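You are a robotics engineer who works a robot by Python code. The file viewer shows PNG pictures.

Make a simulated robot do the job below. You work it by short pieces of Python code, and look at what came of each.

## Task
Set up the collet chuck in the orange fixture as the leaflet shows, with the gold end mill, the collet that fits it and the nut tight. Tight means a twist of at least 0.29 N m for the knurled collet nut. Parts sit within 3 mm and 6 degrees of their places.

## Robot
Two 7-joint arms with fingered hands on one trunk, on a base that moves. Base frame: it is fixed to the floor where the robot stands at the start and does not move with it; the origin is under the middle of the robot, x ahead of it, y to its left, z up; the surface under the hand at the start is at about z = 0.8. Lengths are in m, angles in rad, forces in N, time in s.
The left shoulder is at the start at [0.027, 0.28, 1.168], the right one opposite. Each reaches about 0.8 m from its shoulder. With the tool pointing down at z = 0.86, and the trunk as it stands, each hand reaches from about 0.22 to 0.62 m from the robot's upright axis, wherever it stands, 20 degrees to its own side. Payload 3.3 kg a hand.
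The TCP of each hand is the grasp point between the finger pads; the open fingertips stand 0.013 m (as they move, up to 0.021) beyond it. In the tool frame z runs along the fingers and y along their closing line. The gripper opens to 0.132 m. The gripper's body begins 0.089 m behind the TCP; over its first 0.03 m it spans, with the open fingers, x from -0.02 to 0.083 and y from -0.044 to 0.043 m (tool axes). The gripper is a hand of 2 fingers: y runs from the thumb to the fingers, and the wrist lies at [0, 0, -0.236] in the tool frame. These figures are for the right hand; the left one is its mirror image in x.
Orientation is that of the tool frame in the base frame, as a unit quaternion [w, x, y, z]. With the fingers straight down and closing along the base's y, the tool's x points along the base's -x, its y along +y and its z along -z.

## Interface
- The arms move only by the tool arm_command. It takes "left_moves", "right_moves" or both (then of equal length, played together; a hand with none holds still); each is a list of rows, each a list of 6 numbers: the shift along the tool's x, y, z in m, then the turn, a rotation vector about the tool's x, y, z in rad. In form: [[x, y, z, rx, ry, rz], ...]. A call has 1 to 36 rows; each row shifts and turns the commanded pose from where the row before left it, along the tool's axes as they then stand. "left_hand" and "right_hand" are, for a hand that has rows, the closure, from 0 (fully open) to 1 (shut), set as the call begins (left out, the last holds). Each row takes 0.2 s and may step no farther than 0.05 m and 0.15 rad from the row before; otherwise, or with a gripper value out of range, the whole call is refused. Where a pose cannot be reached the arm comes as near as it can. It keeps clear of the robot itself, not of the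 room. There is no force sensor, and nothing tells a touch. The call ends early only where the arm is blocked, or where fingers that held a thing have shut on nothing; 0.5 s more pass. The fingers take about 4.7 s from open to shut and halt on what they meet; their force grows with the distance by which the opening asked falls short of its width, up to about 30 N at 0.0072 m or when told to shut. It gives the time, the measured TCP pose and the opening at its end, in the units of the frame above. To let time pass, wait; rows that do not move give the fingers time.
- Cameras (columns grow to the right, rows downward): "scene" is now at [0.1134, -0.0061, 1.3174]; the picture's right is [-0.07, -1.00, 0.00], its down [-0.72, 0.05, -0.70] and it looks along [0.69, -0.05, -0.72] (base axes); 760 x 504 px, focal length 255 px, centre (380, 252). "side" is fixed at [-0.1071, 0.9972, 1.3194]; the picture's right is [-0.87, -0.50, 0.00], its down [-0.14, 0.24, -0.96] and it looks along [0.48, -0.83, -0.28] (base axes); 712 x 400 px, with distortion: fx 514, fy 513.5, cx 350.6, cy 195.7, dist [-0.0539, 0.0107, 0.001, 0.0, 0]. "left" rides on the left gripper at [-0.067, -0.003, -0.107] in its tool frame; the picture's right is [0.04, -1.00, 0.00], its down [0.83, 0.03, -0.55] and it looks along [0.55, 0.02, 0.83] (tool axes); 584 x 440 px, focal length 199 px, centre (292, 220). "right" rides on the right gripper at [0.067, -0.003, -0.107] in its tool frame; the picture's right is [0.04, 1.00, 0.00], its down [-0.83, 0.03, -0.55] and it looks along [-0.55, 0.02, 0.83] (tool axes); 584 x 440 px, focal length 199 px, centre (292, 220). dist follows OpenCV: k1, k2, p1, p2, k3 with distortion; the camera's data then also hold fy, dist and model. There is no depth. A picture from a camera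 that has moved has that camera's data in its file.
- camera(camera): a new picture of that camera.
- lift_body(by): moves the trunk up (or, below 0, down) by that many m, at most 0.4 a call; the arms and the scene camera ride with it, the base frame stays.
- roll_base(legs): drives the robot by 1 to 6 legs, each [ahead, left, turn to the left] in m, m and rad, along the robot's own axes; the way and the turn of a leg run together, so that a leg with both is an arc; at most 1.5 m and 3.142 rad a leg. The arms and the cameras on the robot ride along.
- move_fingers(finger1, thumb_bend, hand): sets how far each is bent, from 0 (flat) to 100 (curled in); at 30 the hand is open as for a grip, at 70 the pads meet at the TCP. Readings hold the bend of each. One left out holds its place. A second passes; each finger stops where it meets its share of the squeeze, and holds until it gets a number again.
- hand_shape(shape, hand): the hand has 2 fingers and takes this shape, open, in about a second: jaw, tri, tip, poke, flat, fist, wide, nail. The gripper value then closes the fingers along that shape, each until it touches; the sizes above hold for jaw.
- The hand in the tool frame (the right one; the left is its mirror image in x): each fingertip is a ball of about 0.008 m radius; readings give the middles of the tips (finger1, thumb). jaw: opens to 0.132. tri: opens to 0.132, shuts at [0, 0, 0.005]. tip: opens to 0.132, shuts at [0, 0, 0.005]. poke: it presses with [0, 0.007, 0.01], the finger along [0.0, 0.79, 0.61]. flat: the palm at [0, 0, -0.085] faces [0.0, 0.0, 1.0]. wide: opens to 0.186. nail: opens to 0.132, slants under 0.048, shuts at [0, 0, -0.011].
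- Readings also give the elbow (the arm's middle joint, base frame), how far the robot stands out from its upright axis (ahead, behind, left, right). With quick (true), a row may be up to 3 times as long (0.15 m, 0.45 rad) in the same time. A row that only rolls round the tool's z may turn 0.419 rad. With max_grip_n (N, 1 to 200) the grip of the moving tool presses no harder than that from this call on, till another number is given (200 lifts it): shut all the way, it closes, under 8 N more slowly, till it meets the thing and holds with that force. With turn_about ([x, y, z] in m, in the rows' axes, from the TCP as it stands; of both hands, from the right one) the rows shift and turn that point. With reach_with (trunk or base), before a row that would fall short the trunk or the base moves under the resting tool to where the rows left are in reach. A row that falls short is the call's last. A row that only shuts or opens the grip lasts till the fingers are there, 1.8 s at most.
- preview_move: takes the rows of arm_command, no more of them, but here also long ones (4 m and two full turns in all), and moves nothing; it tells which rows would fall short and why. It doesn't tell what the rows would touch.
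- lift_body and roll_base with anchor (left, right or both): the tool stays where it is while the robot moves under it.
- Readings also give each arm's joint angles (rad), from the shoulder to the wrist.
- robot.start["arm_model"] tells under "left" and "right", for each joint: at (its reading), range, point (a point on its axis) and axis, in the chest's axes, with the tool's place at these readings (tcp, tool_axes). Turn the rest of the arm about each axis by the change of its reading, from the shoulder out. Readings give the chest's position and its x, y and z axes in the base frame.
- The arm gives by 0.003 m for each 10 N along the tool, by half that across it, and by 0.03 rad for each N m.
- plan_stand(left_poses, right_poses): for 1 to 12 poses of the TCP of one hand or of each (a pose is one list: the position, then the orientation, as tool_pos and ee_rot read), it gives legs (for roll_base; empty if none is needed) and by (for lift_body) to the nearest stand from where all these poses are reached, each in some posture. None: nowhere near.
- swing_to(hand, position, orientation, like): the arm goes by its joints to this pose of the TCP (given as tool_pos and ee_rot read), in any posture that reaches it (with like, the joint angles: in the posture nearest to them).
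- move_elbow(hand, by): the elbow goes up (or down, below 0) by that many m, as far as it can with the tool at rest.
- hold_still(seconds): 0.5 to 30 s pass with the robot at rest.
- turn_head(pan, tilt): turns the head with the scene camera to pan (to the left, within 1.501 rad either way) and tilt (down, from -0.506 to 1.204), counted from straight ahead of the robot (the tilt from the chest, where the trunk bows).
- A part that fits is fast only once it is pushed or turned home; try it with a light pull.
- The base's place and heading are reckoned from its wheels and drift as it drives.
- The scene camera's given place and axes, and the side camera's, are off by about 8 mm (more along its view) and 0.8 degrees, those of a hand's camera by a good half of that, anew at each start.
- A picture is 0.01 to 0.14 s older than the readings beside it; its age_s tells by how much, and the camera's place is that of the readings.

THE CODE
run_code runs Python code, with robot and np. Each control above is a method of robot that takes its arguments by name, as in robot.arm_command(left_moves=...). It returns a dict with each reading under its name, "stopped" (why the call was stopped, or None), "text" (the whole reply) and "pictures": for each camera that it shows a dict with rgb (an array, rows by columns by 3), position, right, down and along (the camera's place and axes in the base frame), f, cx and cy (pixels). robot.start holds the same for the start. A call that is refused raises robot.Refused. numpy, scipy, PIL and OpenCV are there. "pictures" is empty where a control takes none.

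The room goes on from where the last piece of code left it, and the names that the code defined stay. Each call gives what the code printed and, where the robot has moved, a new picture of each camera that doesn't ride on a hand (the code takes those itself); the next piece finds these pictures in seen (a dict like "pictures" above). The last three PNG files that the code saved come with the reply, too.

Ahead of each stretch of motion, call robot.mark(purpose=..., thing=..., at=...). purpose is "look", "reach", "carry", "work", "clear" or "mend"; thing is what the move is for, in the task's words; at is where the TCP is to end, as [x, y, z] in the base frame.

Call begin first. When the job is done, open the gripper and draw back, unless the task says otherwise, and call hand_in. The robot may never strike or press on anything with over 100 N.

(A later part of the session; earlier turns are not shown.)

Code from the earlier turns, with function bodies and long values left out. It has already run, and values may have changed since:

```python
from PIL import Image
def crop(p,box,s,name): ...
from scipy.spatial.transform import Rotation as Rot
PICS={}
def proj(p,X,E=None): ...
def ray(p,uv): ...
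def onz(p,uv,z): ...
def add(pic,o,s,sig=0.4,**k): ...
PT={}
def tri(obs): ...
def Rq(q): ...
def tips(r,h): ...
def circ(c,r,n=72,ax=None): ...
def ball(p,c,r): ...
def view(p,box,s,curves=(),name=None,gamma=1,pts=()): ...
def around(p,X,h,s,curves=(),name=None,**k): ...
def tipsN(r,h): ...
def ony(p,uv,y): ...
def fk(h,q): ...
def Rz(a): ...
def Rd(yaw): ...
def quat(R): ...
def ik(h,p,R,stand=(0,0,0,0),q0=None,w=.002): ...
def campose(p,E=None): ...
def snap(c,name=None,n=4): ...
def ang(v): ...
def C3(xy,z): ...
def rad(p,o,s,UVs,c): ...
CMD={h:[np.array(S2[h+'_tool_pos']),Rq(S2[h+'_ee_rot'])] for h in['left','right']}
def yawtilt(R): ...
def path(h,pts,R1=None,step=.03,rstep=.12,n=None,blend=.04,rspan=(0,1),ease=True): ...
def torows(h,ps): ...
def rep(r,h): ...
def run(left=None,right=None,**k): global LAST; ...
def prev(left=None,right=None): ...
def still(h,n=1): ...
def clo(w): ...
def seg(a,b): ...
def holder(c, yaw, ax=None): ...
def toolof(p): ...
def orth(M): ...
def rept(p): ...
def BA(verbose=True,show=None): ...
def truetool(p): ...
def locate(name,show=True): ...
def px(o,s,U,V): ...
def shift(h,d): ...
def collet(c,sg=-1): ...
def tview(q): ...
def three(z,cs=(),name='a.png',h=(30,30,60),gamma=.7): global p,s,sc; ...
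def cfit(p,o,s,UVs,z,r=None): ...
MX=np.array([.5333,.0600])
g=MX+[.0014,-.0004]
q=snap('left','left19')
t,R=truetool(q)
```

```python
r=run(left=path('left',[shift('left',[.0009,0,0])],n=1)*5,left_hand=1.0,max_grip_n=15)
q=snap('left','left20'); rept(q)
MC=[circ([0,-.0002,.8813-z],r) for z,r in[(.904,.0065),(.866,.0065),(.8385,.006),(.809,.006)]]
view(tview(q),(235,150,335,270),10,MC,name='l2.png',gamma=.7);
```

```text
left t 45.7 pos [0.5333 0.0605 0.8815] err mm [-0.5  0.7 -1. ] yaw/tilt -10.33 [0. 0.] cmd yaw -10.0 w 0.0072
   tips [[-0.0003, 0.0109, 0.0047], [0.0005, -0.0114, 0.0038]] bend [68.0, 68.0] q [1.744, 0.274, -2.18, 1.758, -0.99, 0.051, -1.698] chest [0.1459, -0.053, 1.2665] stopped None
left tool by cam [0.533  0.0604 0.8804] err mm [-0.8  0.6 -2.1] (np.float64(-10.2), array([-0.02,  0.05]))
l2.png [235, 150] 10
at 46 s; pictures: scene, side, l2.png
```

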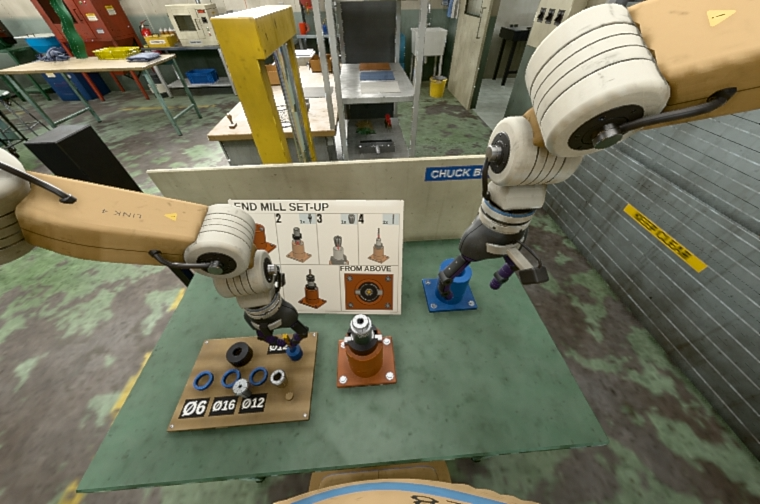

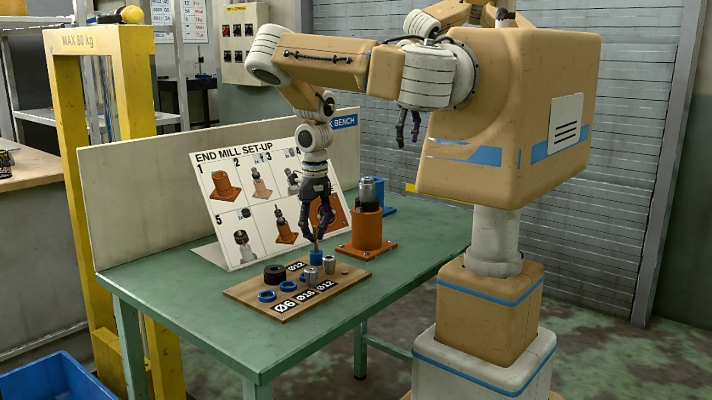

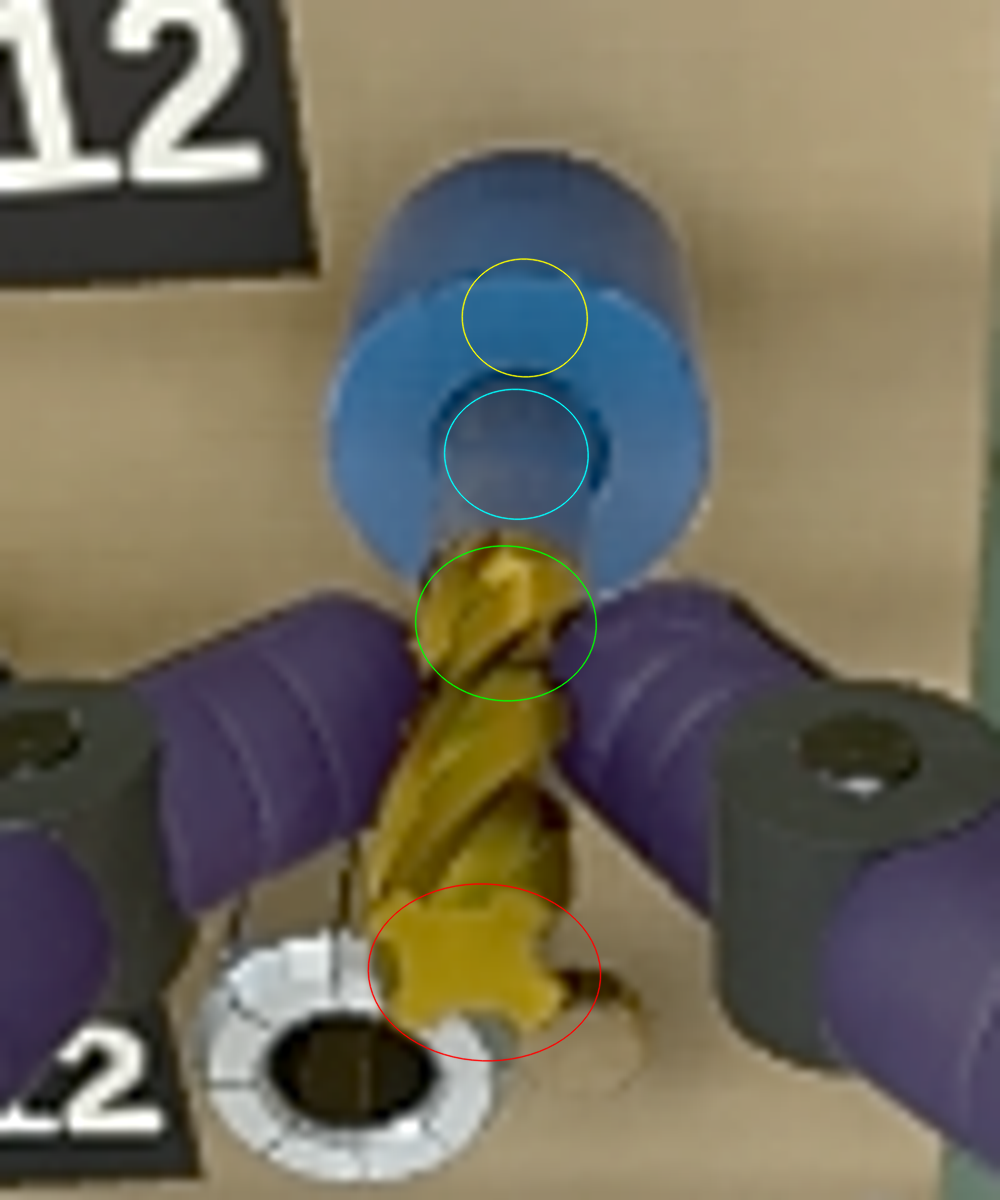

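```python
CX=np.array([.4815,-.0980])
robot.mark(purpose='carry',thing='gold end mill into the collet',at=list(C3(CX,1.02)))
r=run(left=path('left',[C3(CMD['left'][0],.94)],step=.014))
q=snap('left','left21'); rept(q)
view(tview(q),(235,150,335,270),10,MC,name='l2.png',gamma=.7)
s=snap('side'); sc=snap('scene'); p=snap('right')
t=toolof(q)[0]; cs=[seg(t+[0,0,.0227],t-[0,0,.072])]
Image.fromarray(np.hstack([around(a,t-[0,0,.03],hh,300/hh,cs,gamma=.7) for a,hh in zip((s,sc,p),(30,30,50))])).save('a.png')
prev(left=path('left',[C3(MX,1.06),C3(CX,1.10),C3(CX,1.072)],blend=.04))
```

```text
left t 47.6 pos [0.5339 0.0621 0.9389] err mm [ 0.1  2.3 -1.1] yaw/tilt -10.33 [0. 0.] cmd yaw -10.0 w 0.007
   tips [[-0.0003, 0.0109, 0.0047], [0.0005, -0.0114, 0.0038]] bend [68.0, 68.0] q [1.88, 0.316, -2.112, 1.843, -1.072, 0.155, -1.66] chest [0.1458, -0.0529, 1.2665] stopped None
left tool by cam [0.5341 0.0625 0.9388] err mm [ 0.3  2.8 -1.2] (np.float64(-10.13), array([-0.09, -0.06]))
l2.png [235, 150] 10
side [285. 194.] 10.0
scene [253. 306.] 10.0
right [473. 160.] 6.0
every row is in reach
left fingertips at the last pose, as now bent (base frame): [[0.483, -0.086, 1.066], [0.479, -0.108, 1.067]]
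at 48 s; pictures: scene, side, l2.png, a.png
```

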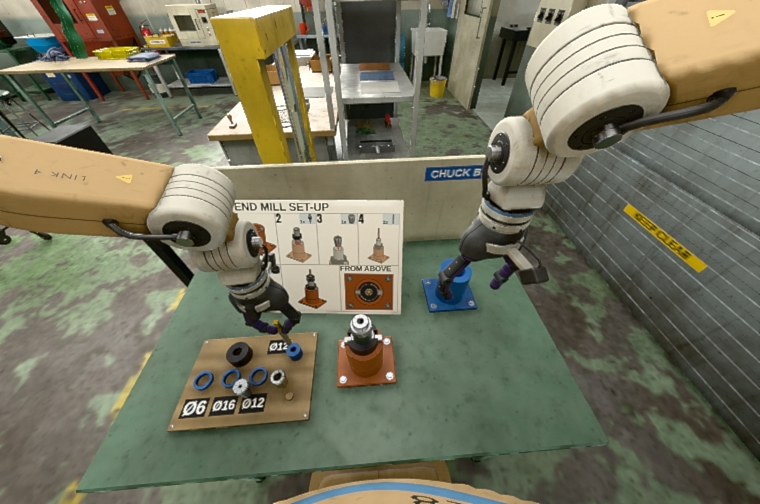

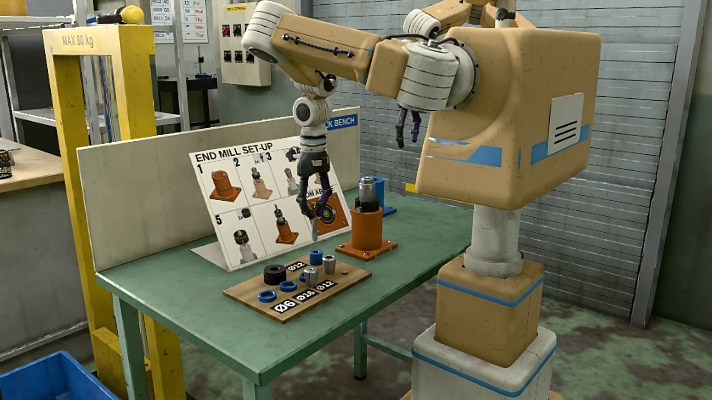

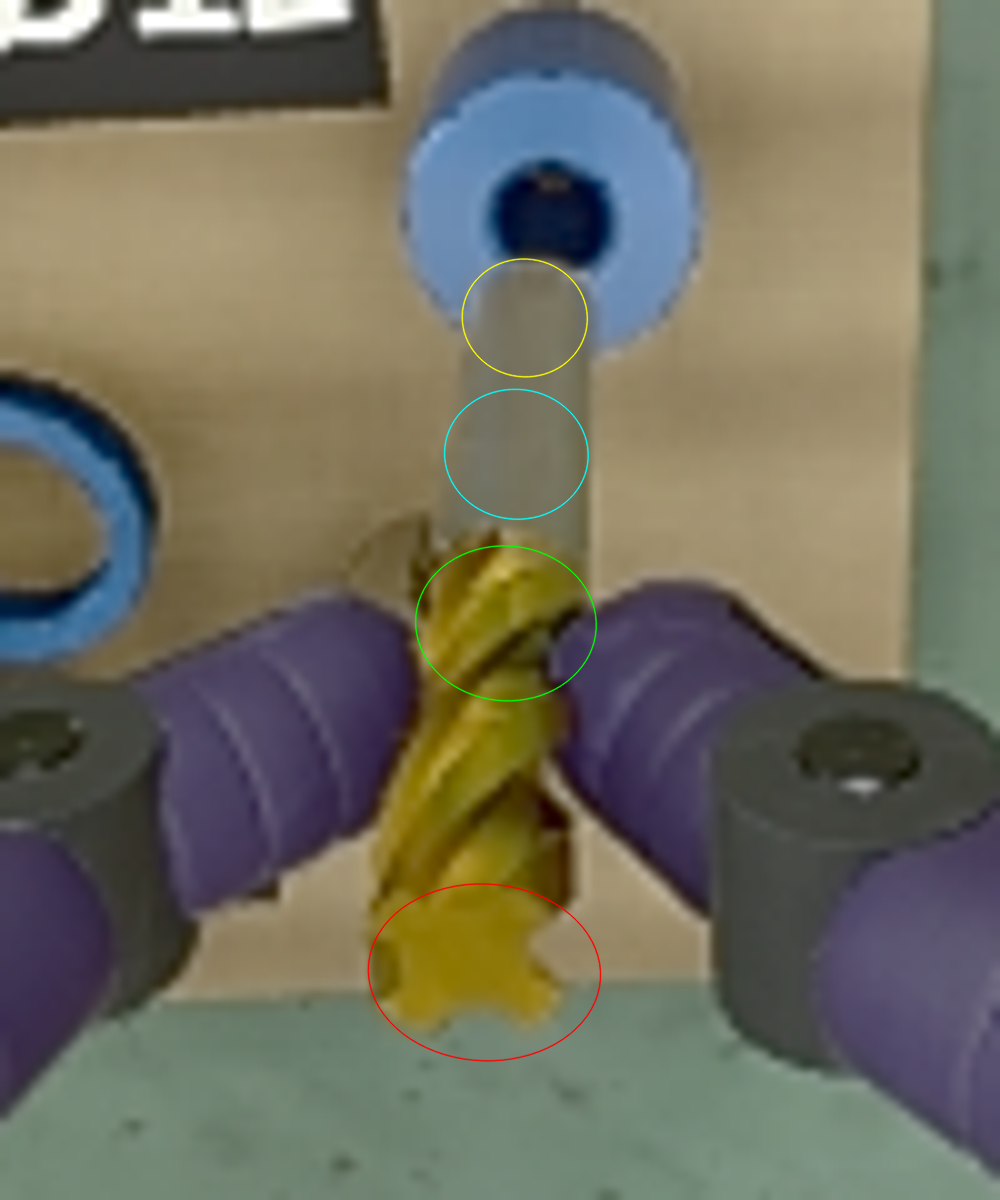

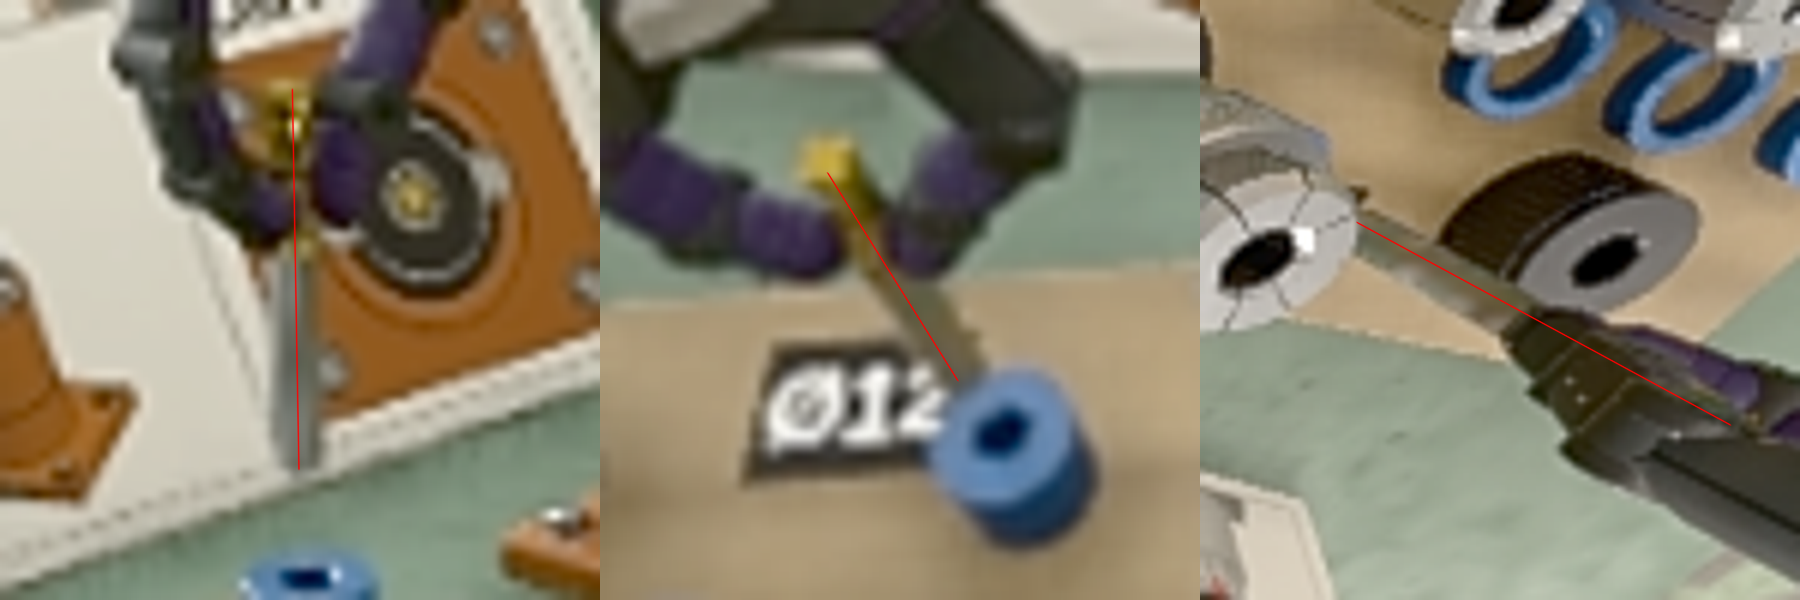

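```python
A=Rot.align_vectors([[0,0,1]],[[.003,-.017,1]])[0].as_matrix(); RM=Rd(-10)@A
tipT=np.array([-.0001,-.0009,.0715])
goal=C3(CX,.9985)-RM@tipT; print(goal)
ps=path('left',[C3(MX,1.06),C3(goal,1.10),goal],RM,blend=.04,step=.025)
r=run(left=ps+[ps[-1]]*2)
q=snap('left','left22'); rept(q)
view(q,(230,90,345,260),8,name='l.png',gamma=.7)
three(1.02,[seg(C3(CX,.993),C3(CX,1.095))],h=(40,40,75))
around(p,C3(CX,1.0),40,14,[circ(C3(CX,.993),.0076),circ(C3(CX,.993),.0135)],name='r.png',gamma=.7);
```

```text
[ 0.4811 -0.0983  1.07  ]
left t 51.5 pos [ 0.4795 -0.0981  1.0695] err mm [-1.6  0.2 -0.5] yaw/tilt -10.1 [0.18 0.79] cmd yaw -10.0 w 0.007
   tips [[-0.0003, 0.0109, 0.0047], [0.0005, -0.0114, 0.0038]] bend [68.0, 68.0] q [2.138, -0.166, -1.862, 1.518, -1.225, 0.567, -1.45] chest [0.145, -0.054, 1.269] stopped None
left tool by cam [ 0.4815 -0.0977  1.0689] err mm [ 0.3  0.5 -1.1] (np.float64(-10.08), array([0.08, 0.86]))
l.png [230, 90] 8
side [327. 127.] 7.5
scene [319. 274.] 7.5
right [432. 143.] 4.0
r.png [450, 166] 14
at 52 s; pictures: scene, side, l.png, a.png, r.png
```

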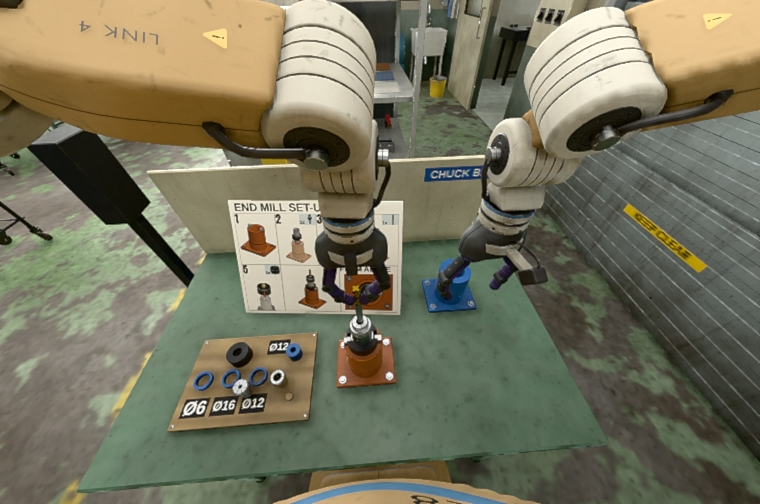

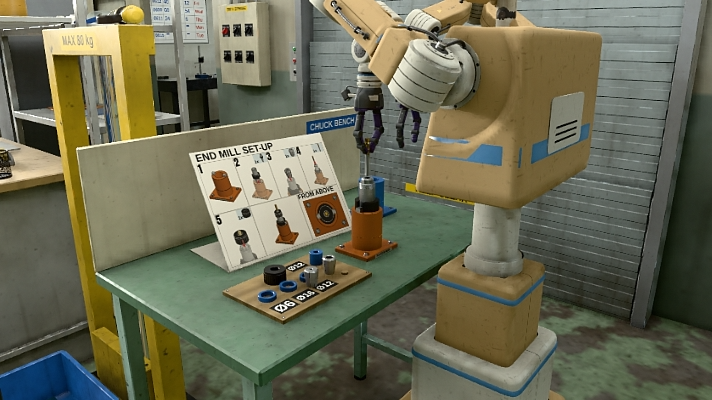

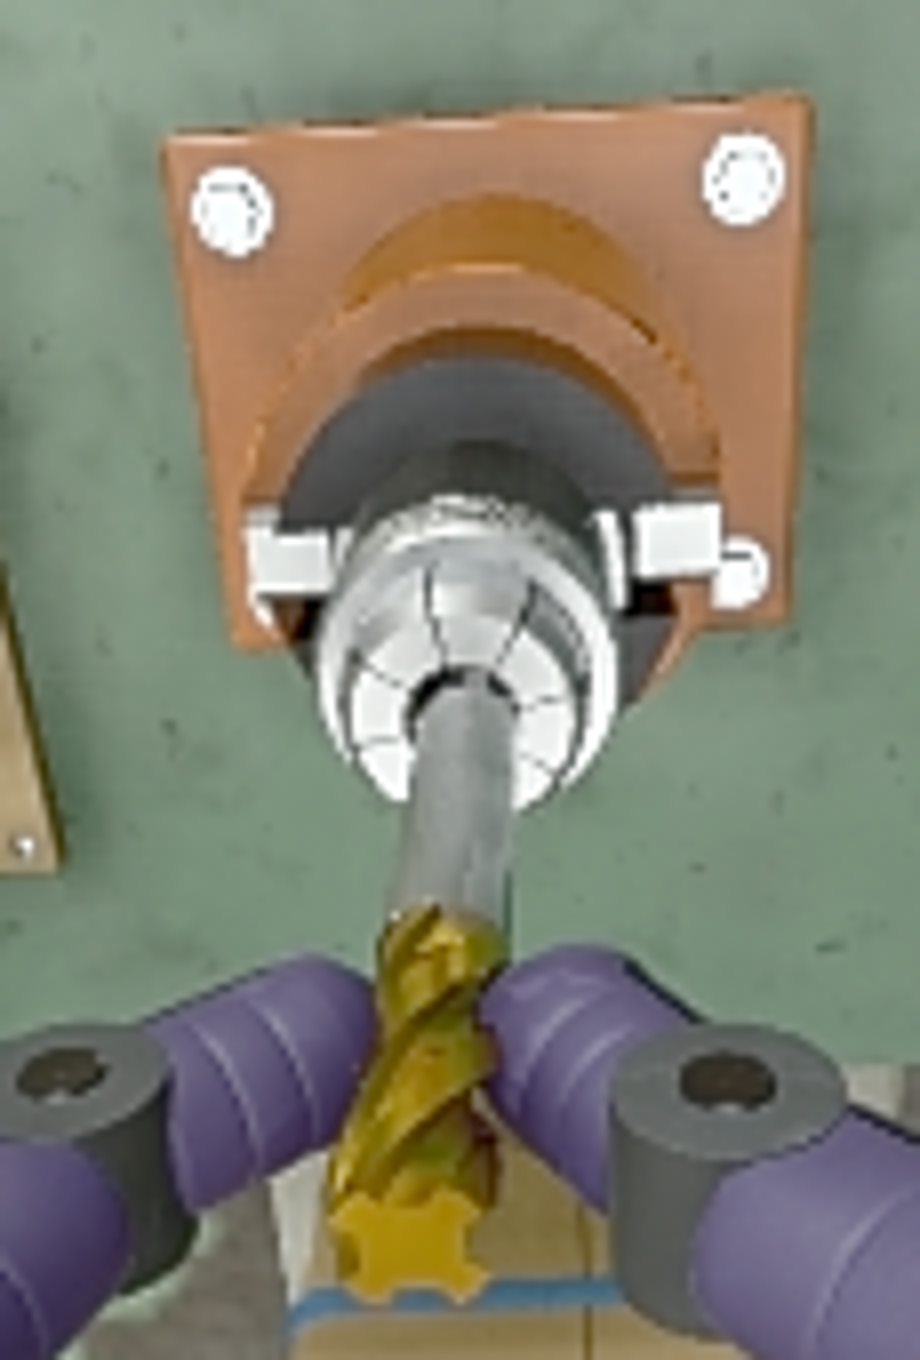

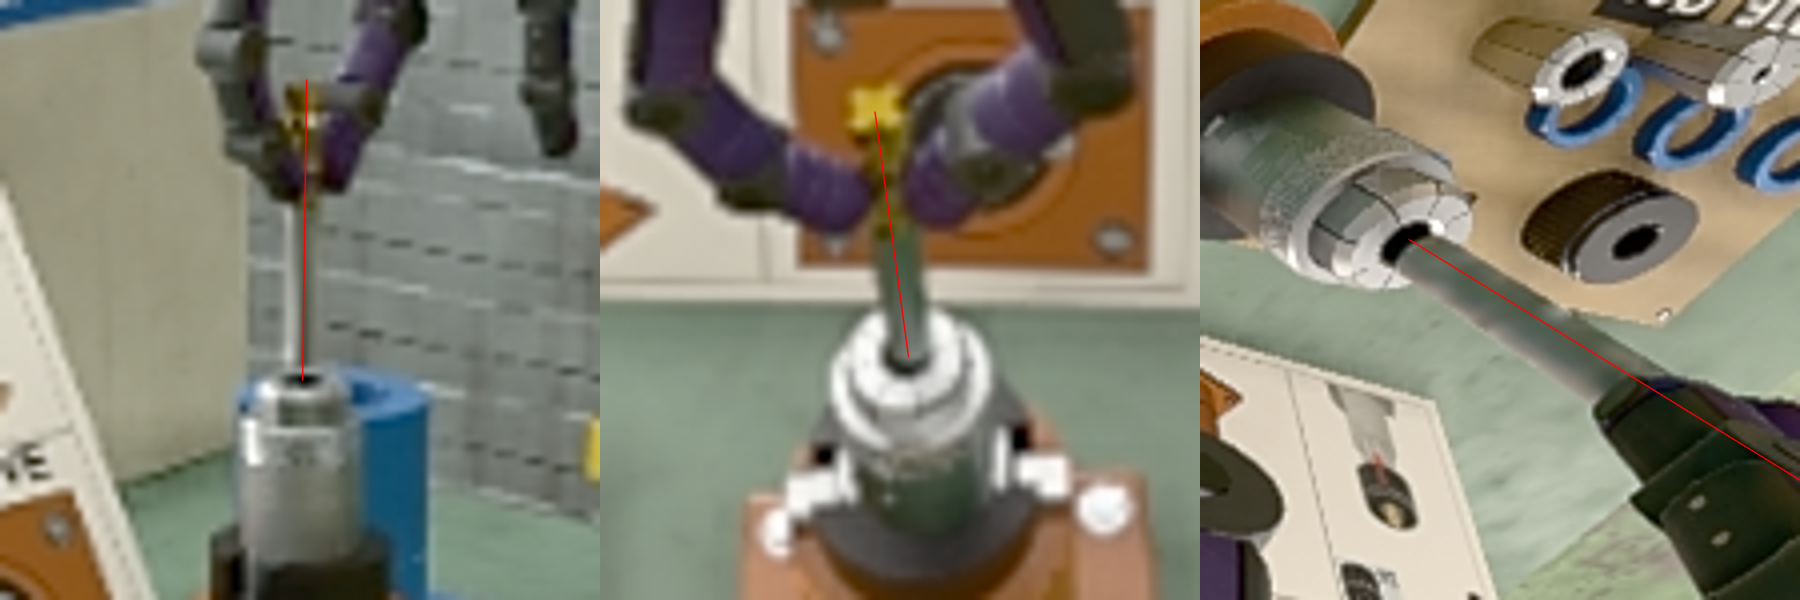

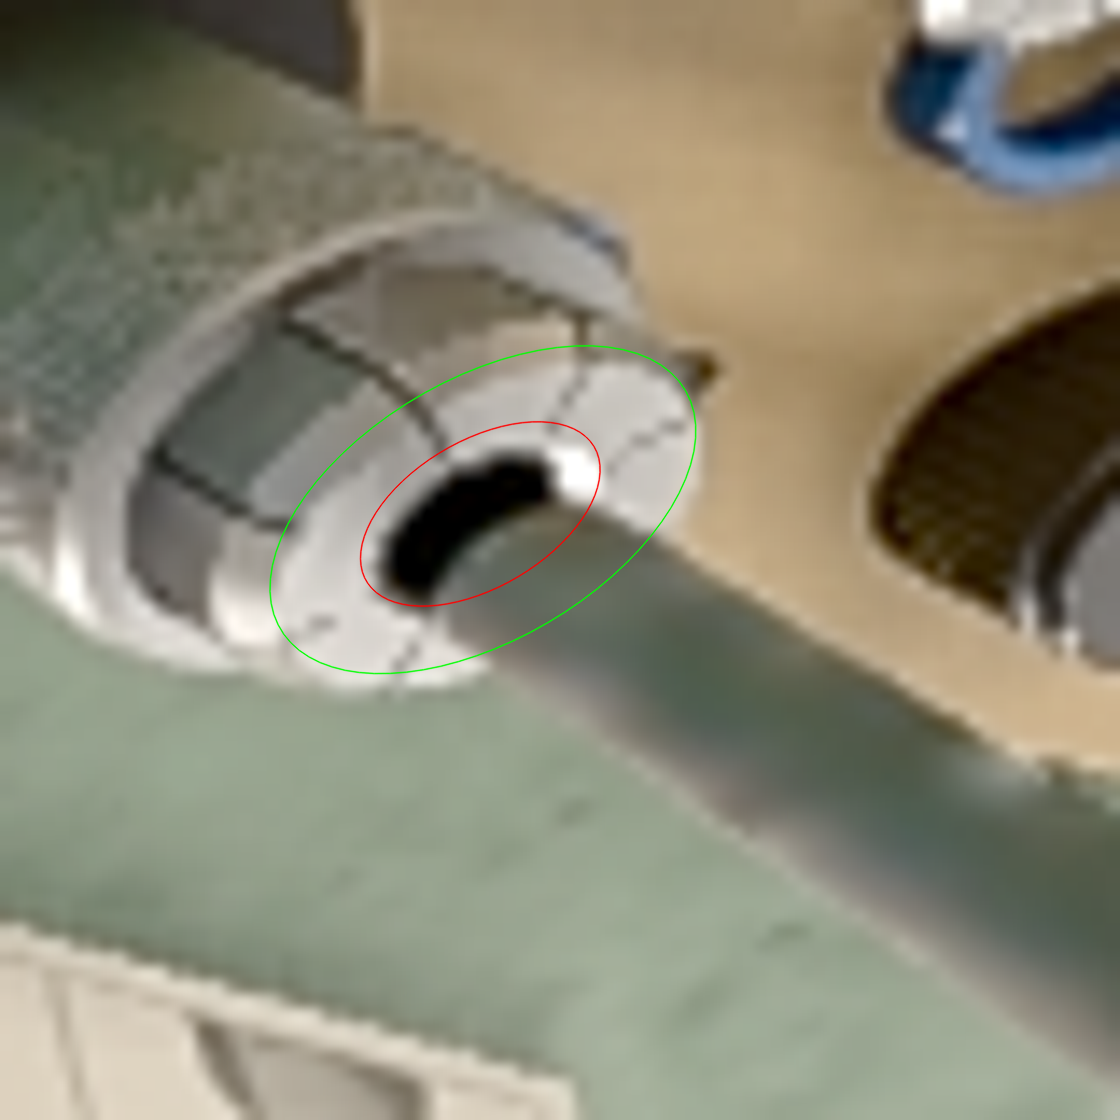

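```python
g=CMD['left'][0][:2].copy()
r=run(left=[(C3(g,z),RM) for z in(1.068,1.065,1.062,1.058,1.054)])
q=snap('left','left23'); rept(q)
view(q,(230,90,345,260),8,name='l.png',gamma=.7)
three(1.02,[seg(C3(CX,.993),C3(CX,1.095))],h=(40,40,75))
```

```text
left t 52.9 pos [ 0.481  -0.0961  1.0528] err mm [-0.1  2.2 -1.2] yaw/tilt -10.1 [0.08 0.91] cmd yaw -10.0 w 0.007
   tips [[-0.0003, 0.0109, 0.0047], [0.0005, -0.0114, 0.0038]] bend [68.0, 68.0] q [2.101, -0.162, -1.876, 1.539, -1.206, 0.524, -1.433] chest [0.1451, -0.0541, 1.269] stopped None
left tool by cam [ 0.4816 -0.0953  1.0527] err mm [ 0.5  3.  -1.3] (np.float64(-10.19), array([0.14, 0.86]))
l.png [230, 90] 8
side [327. 127.] 7.5
scene [319. 274.] 7.5
right [432. 143.] 4.0
at 53 s; pictures: scene, side, l.png, a.png
```

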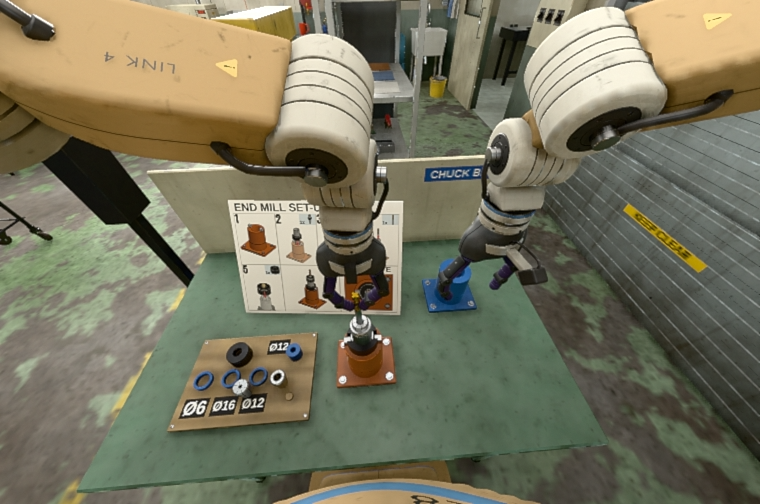

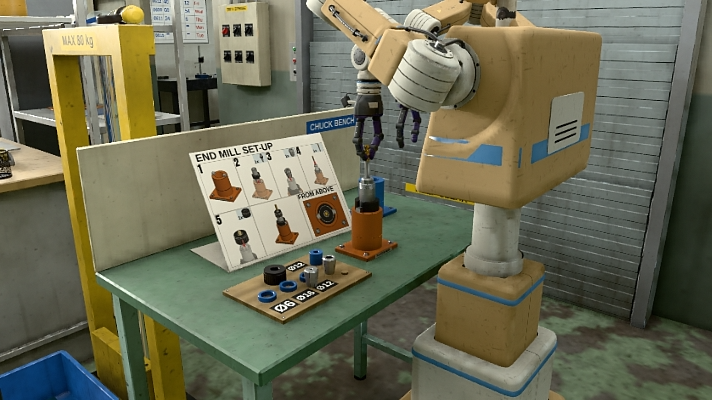

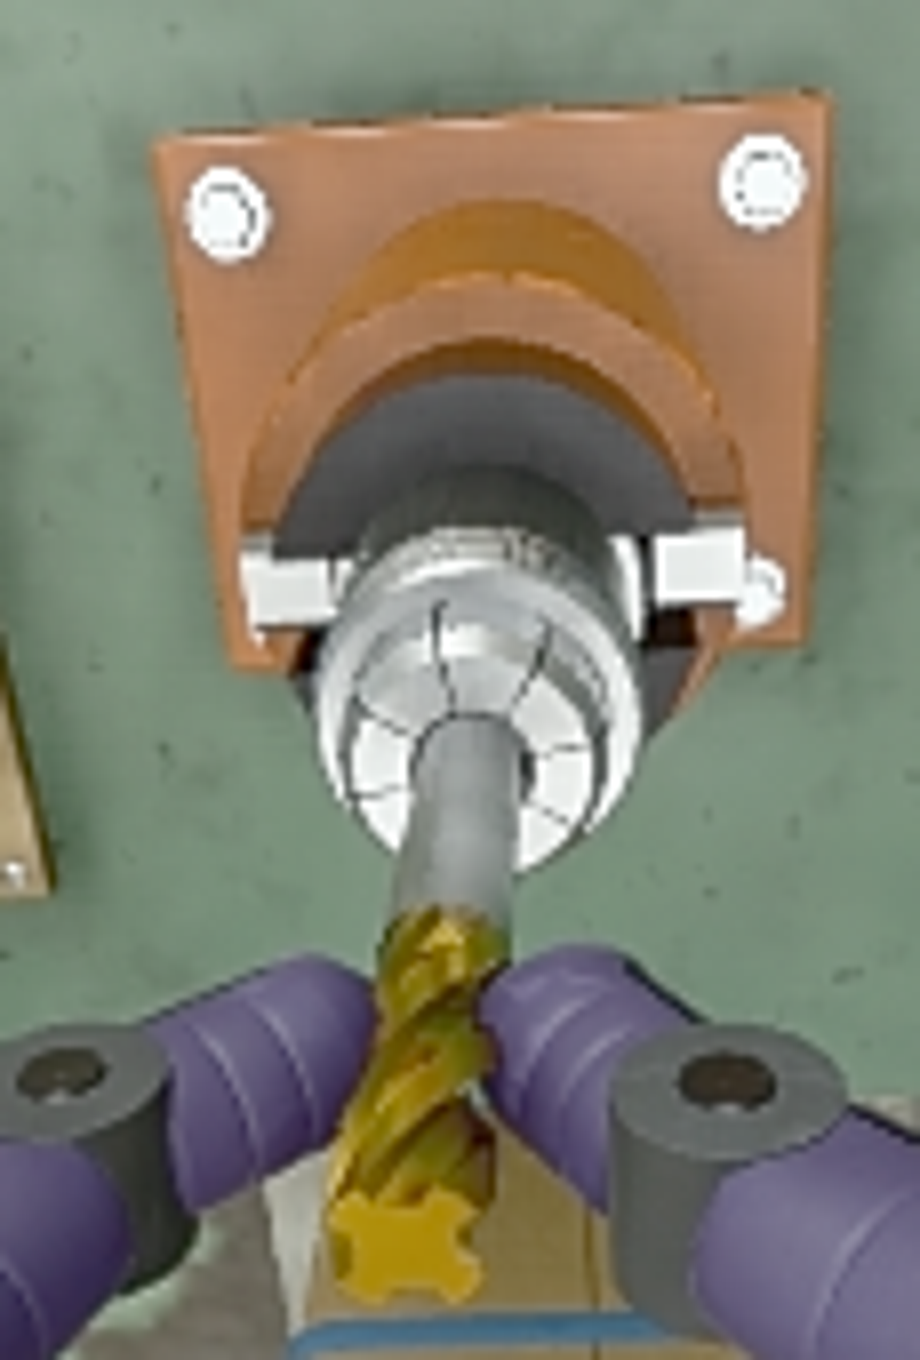

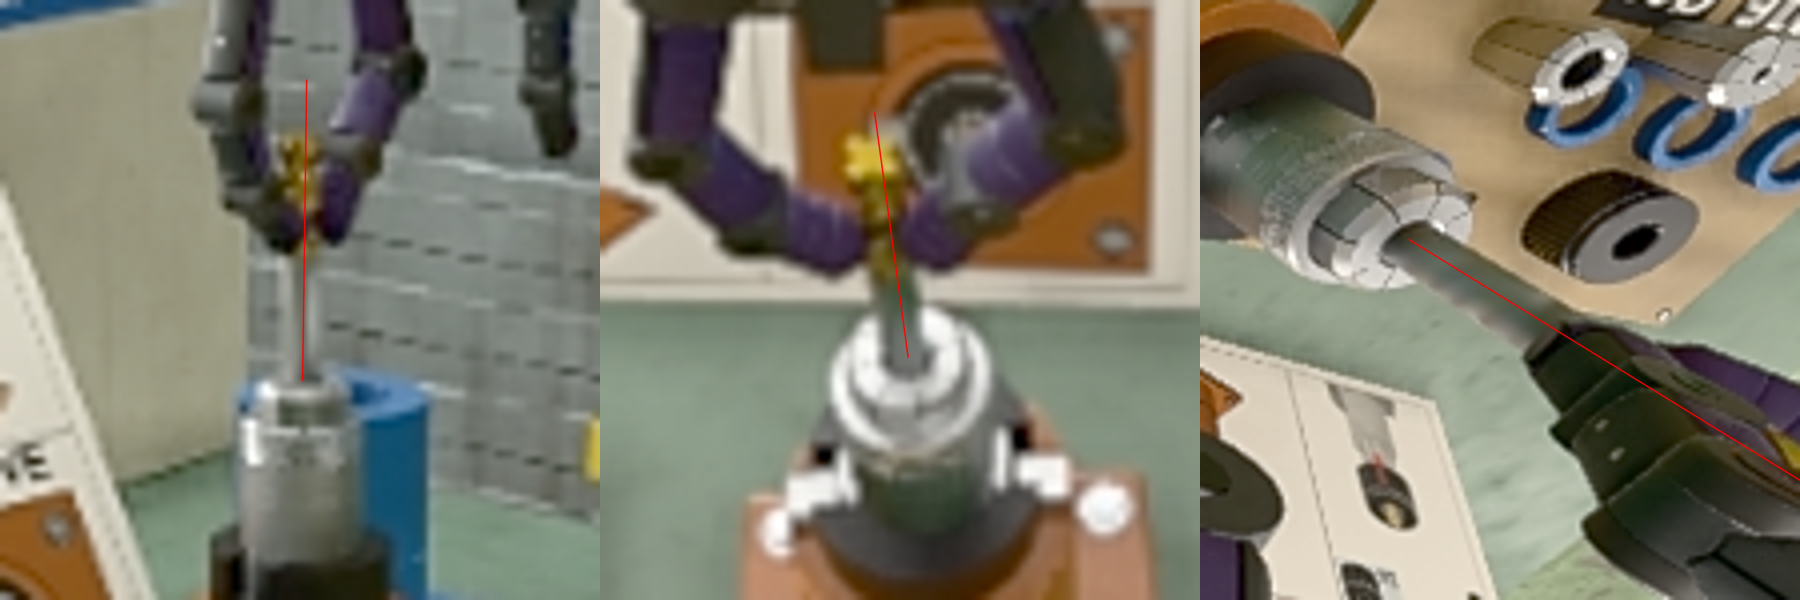

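```python
for z in(.955,.95,.945,.94): print(z,cfit(PICS['right3'],(221,96),8,[(497,685),(530,745),(598,770),(665,742),(703,675)],z)-PT['htop'][:2])
g=g+[-.0002,-.002]
r=run(left=[(C3(g,z),RM) for z in(1.052,1.047,1.041,1.035,1.030,1.026)])
q=snap('left','left24'); rept(q)
view(q,(230,90,345,260),8,name='l.png',gamma=.7)
three(1.02,[seg(C3(CX,.993),C3(CX,1.05))],h=(40,40,75))
```

```text
fit [ 0.6096 -0.3632  0.0116] [-0.1  0.   0.2 -0.3  0.1]
0.955 [-0.0003  0.    ]
fit [ 0.6117 -0.3636  0.012 ] [-0.1  0.   0.2 -0.3  0.1]
0.95 [ 0.0018 -0.0003]
fit [ 0.6137 -0.364   0.0123] [-0.1  0.   0.2 -0.3  0.1]
0.945 [ 0.0039 -0.0007]
fit [ 0.6158 -0.3643  0.0127] [-0.1  0.   0.2 -0.3  0.2]
0.94 [ 0.0059 -0.001 ]
left t 54.5 pos [ 0.4803 -0.0989  1.0257] err mm [-0.6  1.4 -0.3] yaw/tilt -10.1 [0.08 0.91] cmd yaw -10.0 w 0.007
   tips [[-0.0003, 0.0109, 0.0047], [0.0005, -0.0114, 0.0038]] bend [68.0, 68.0] q [2.039, -0.18, -1.908, 1.538, -1.178, 0.463, -1.421] chest [0.1451, -0.054, 1.269] stopped None
left tool by cam [ 0.4809 -0.0977  1.0251] err mm [-0.1  2.5 -0.9] (np.float64(-10.12), array([0.03, 1.  ]))
l.png [230, 90] 8
side [327. 127.] 7.5
scene [319. 274.] 7.5
right [433. 143.] 4.0
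at 54 s; pictures: scene, side, l.png, a.png
```

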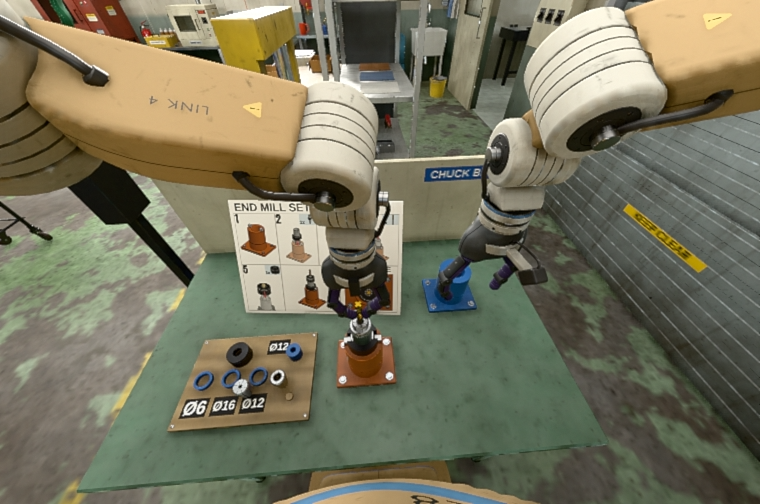

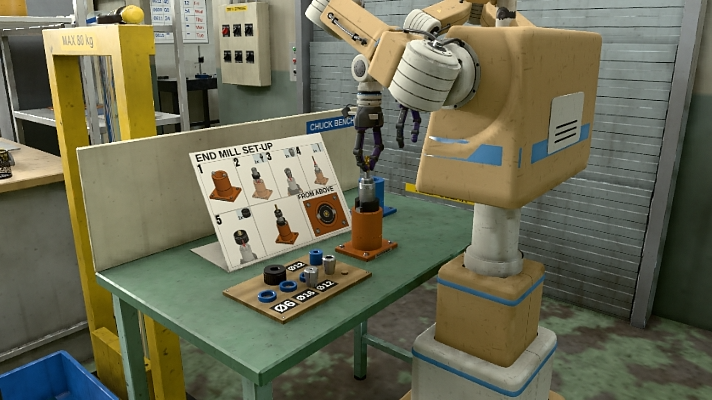

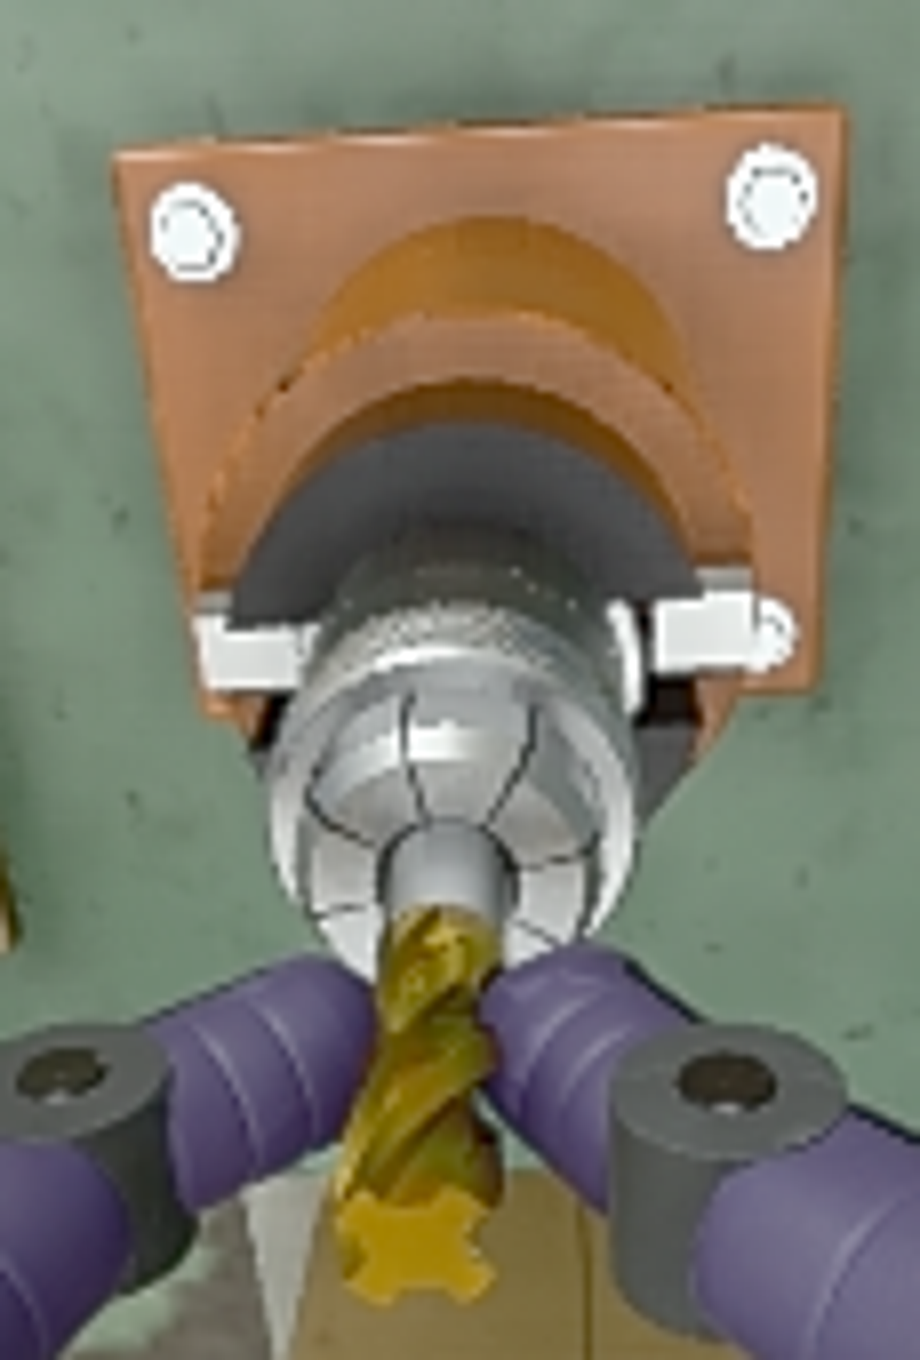

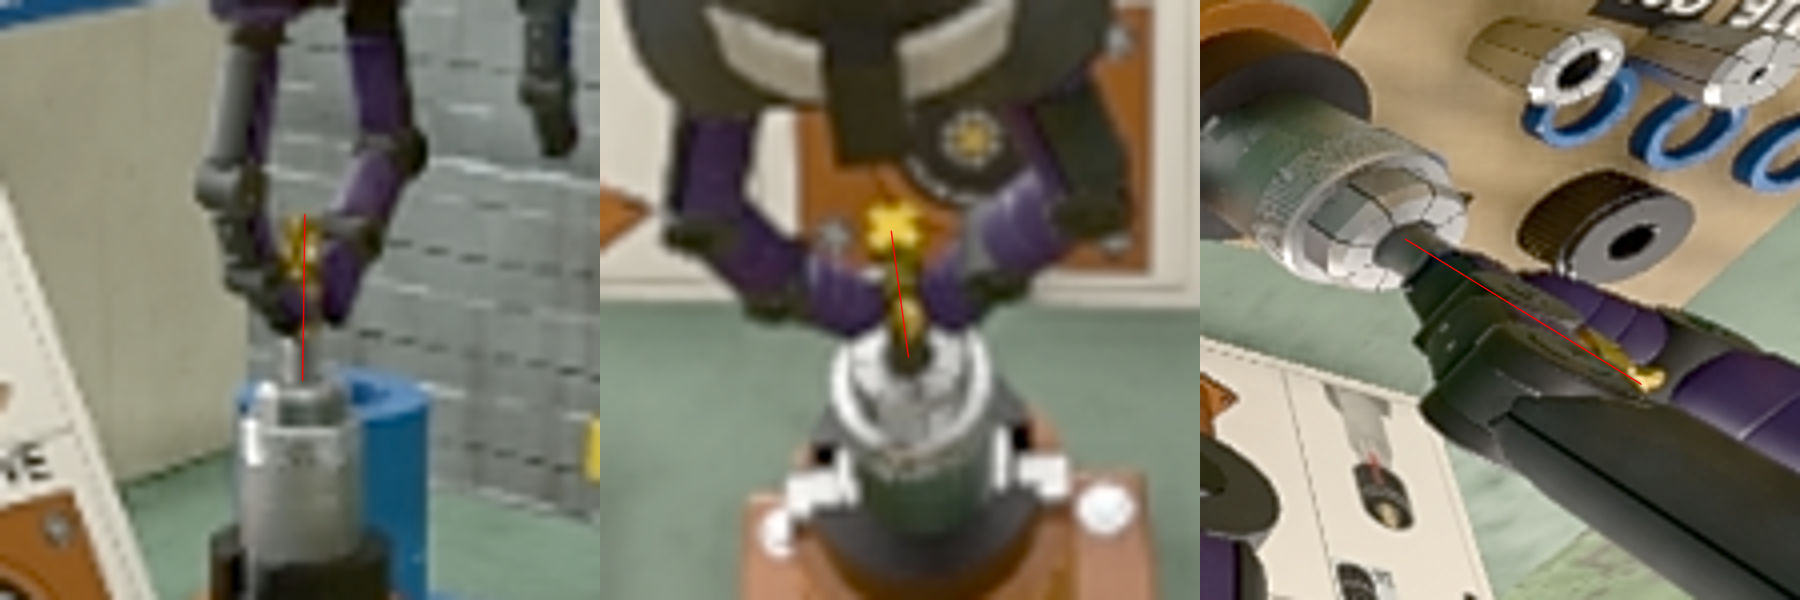

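```python
robot.mark(purpose='work',thing='gold end mill, pressed to its stop',at=list(C3(g,1.022)))
p0=p
r=run(left=[(C3(g,z),RM) for z in(1.024,1.022)])
q=snap('left','left25'); rept(q)
p=snap('right')
Image.fromarray(np.vstack([view(a,(460,180,570,255),9,gamma=.7) for a in(p0,p)])).save('r.png')
view(q,(230,90,345,260),8,name='l.png',gamma=.7);
```

```text
left t 55.1 pos [ 0.4808 -0.1002  1.0241] err mm [-0.1  0.1  2.1] yaw/tilt -10.1 [0.18 0.79] cmd yaw -10.0 w 0.0074
   tips [[-0.0003, 0.0109, 0.0047], [0.0005, -0.0114, 0.0038]] bend [68.0, 68.0] q [2.033, -0.182, -1.911, 1.534, -1.175, 0.459, -1.422] chest [0.1445, -0.0535, 1.268] stopped None
left tool by cam [ 0.4811 -0.0982  1.0234] err mm [0.2 2.1 1.4] (np.float64(-10.07), array([0.15, 0.78]))
l.png [230, 90] 8
at 55 s; pictures: scene, side, r.png, l.png
```

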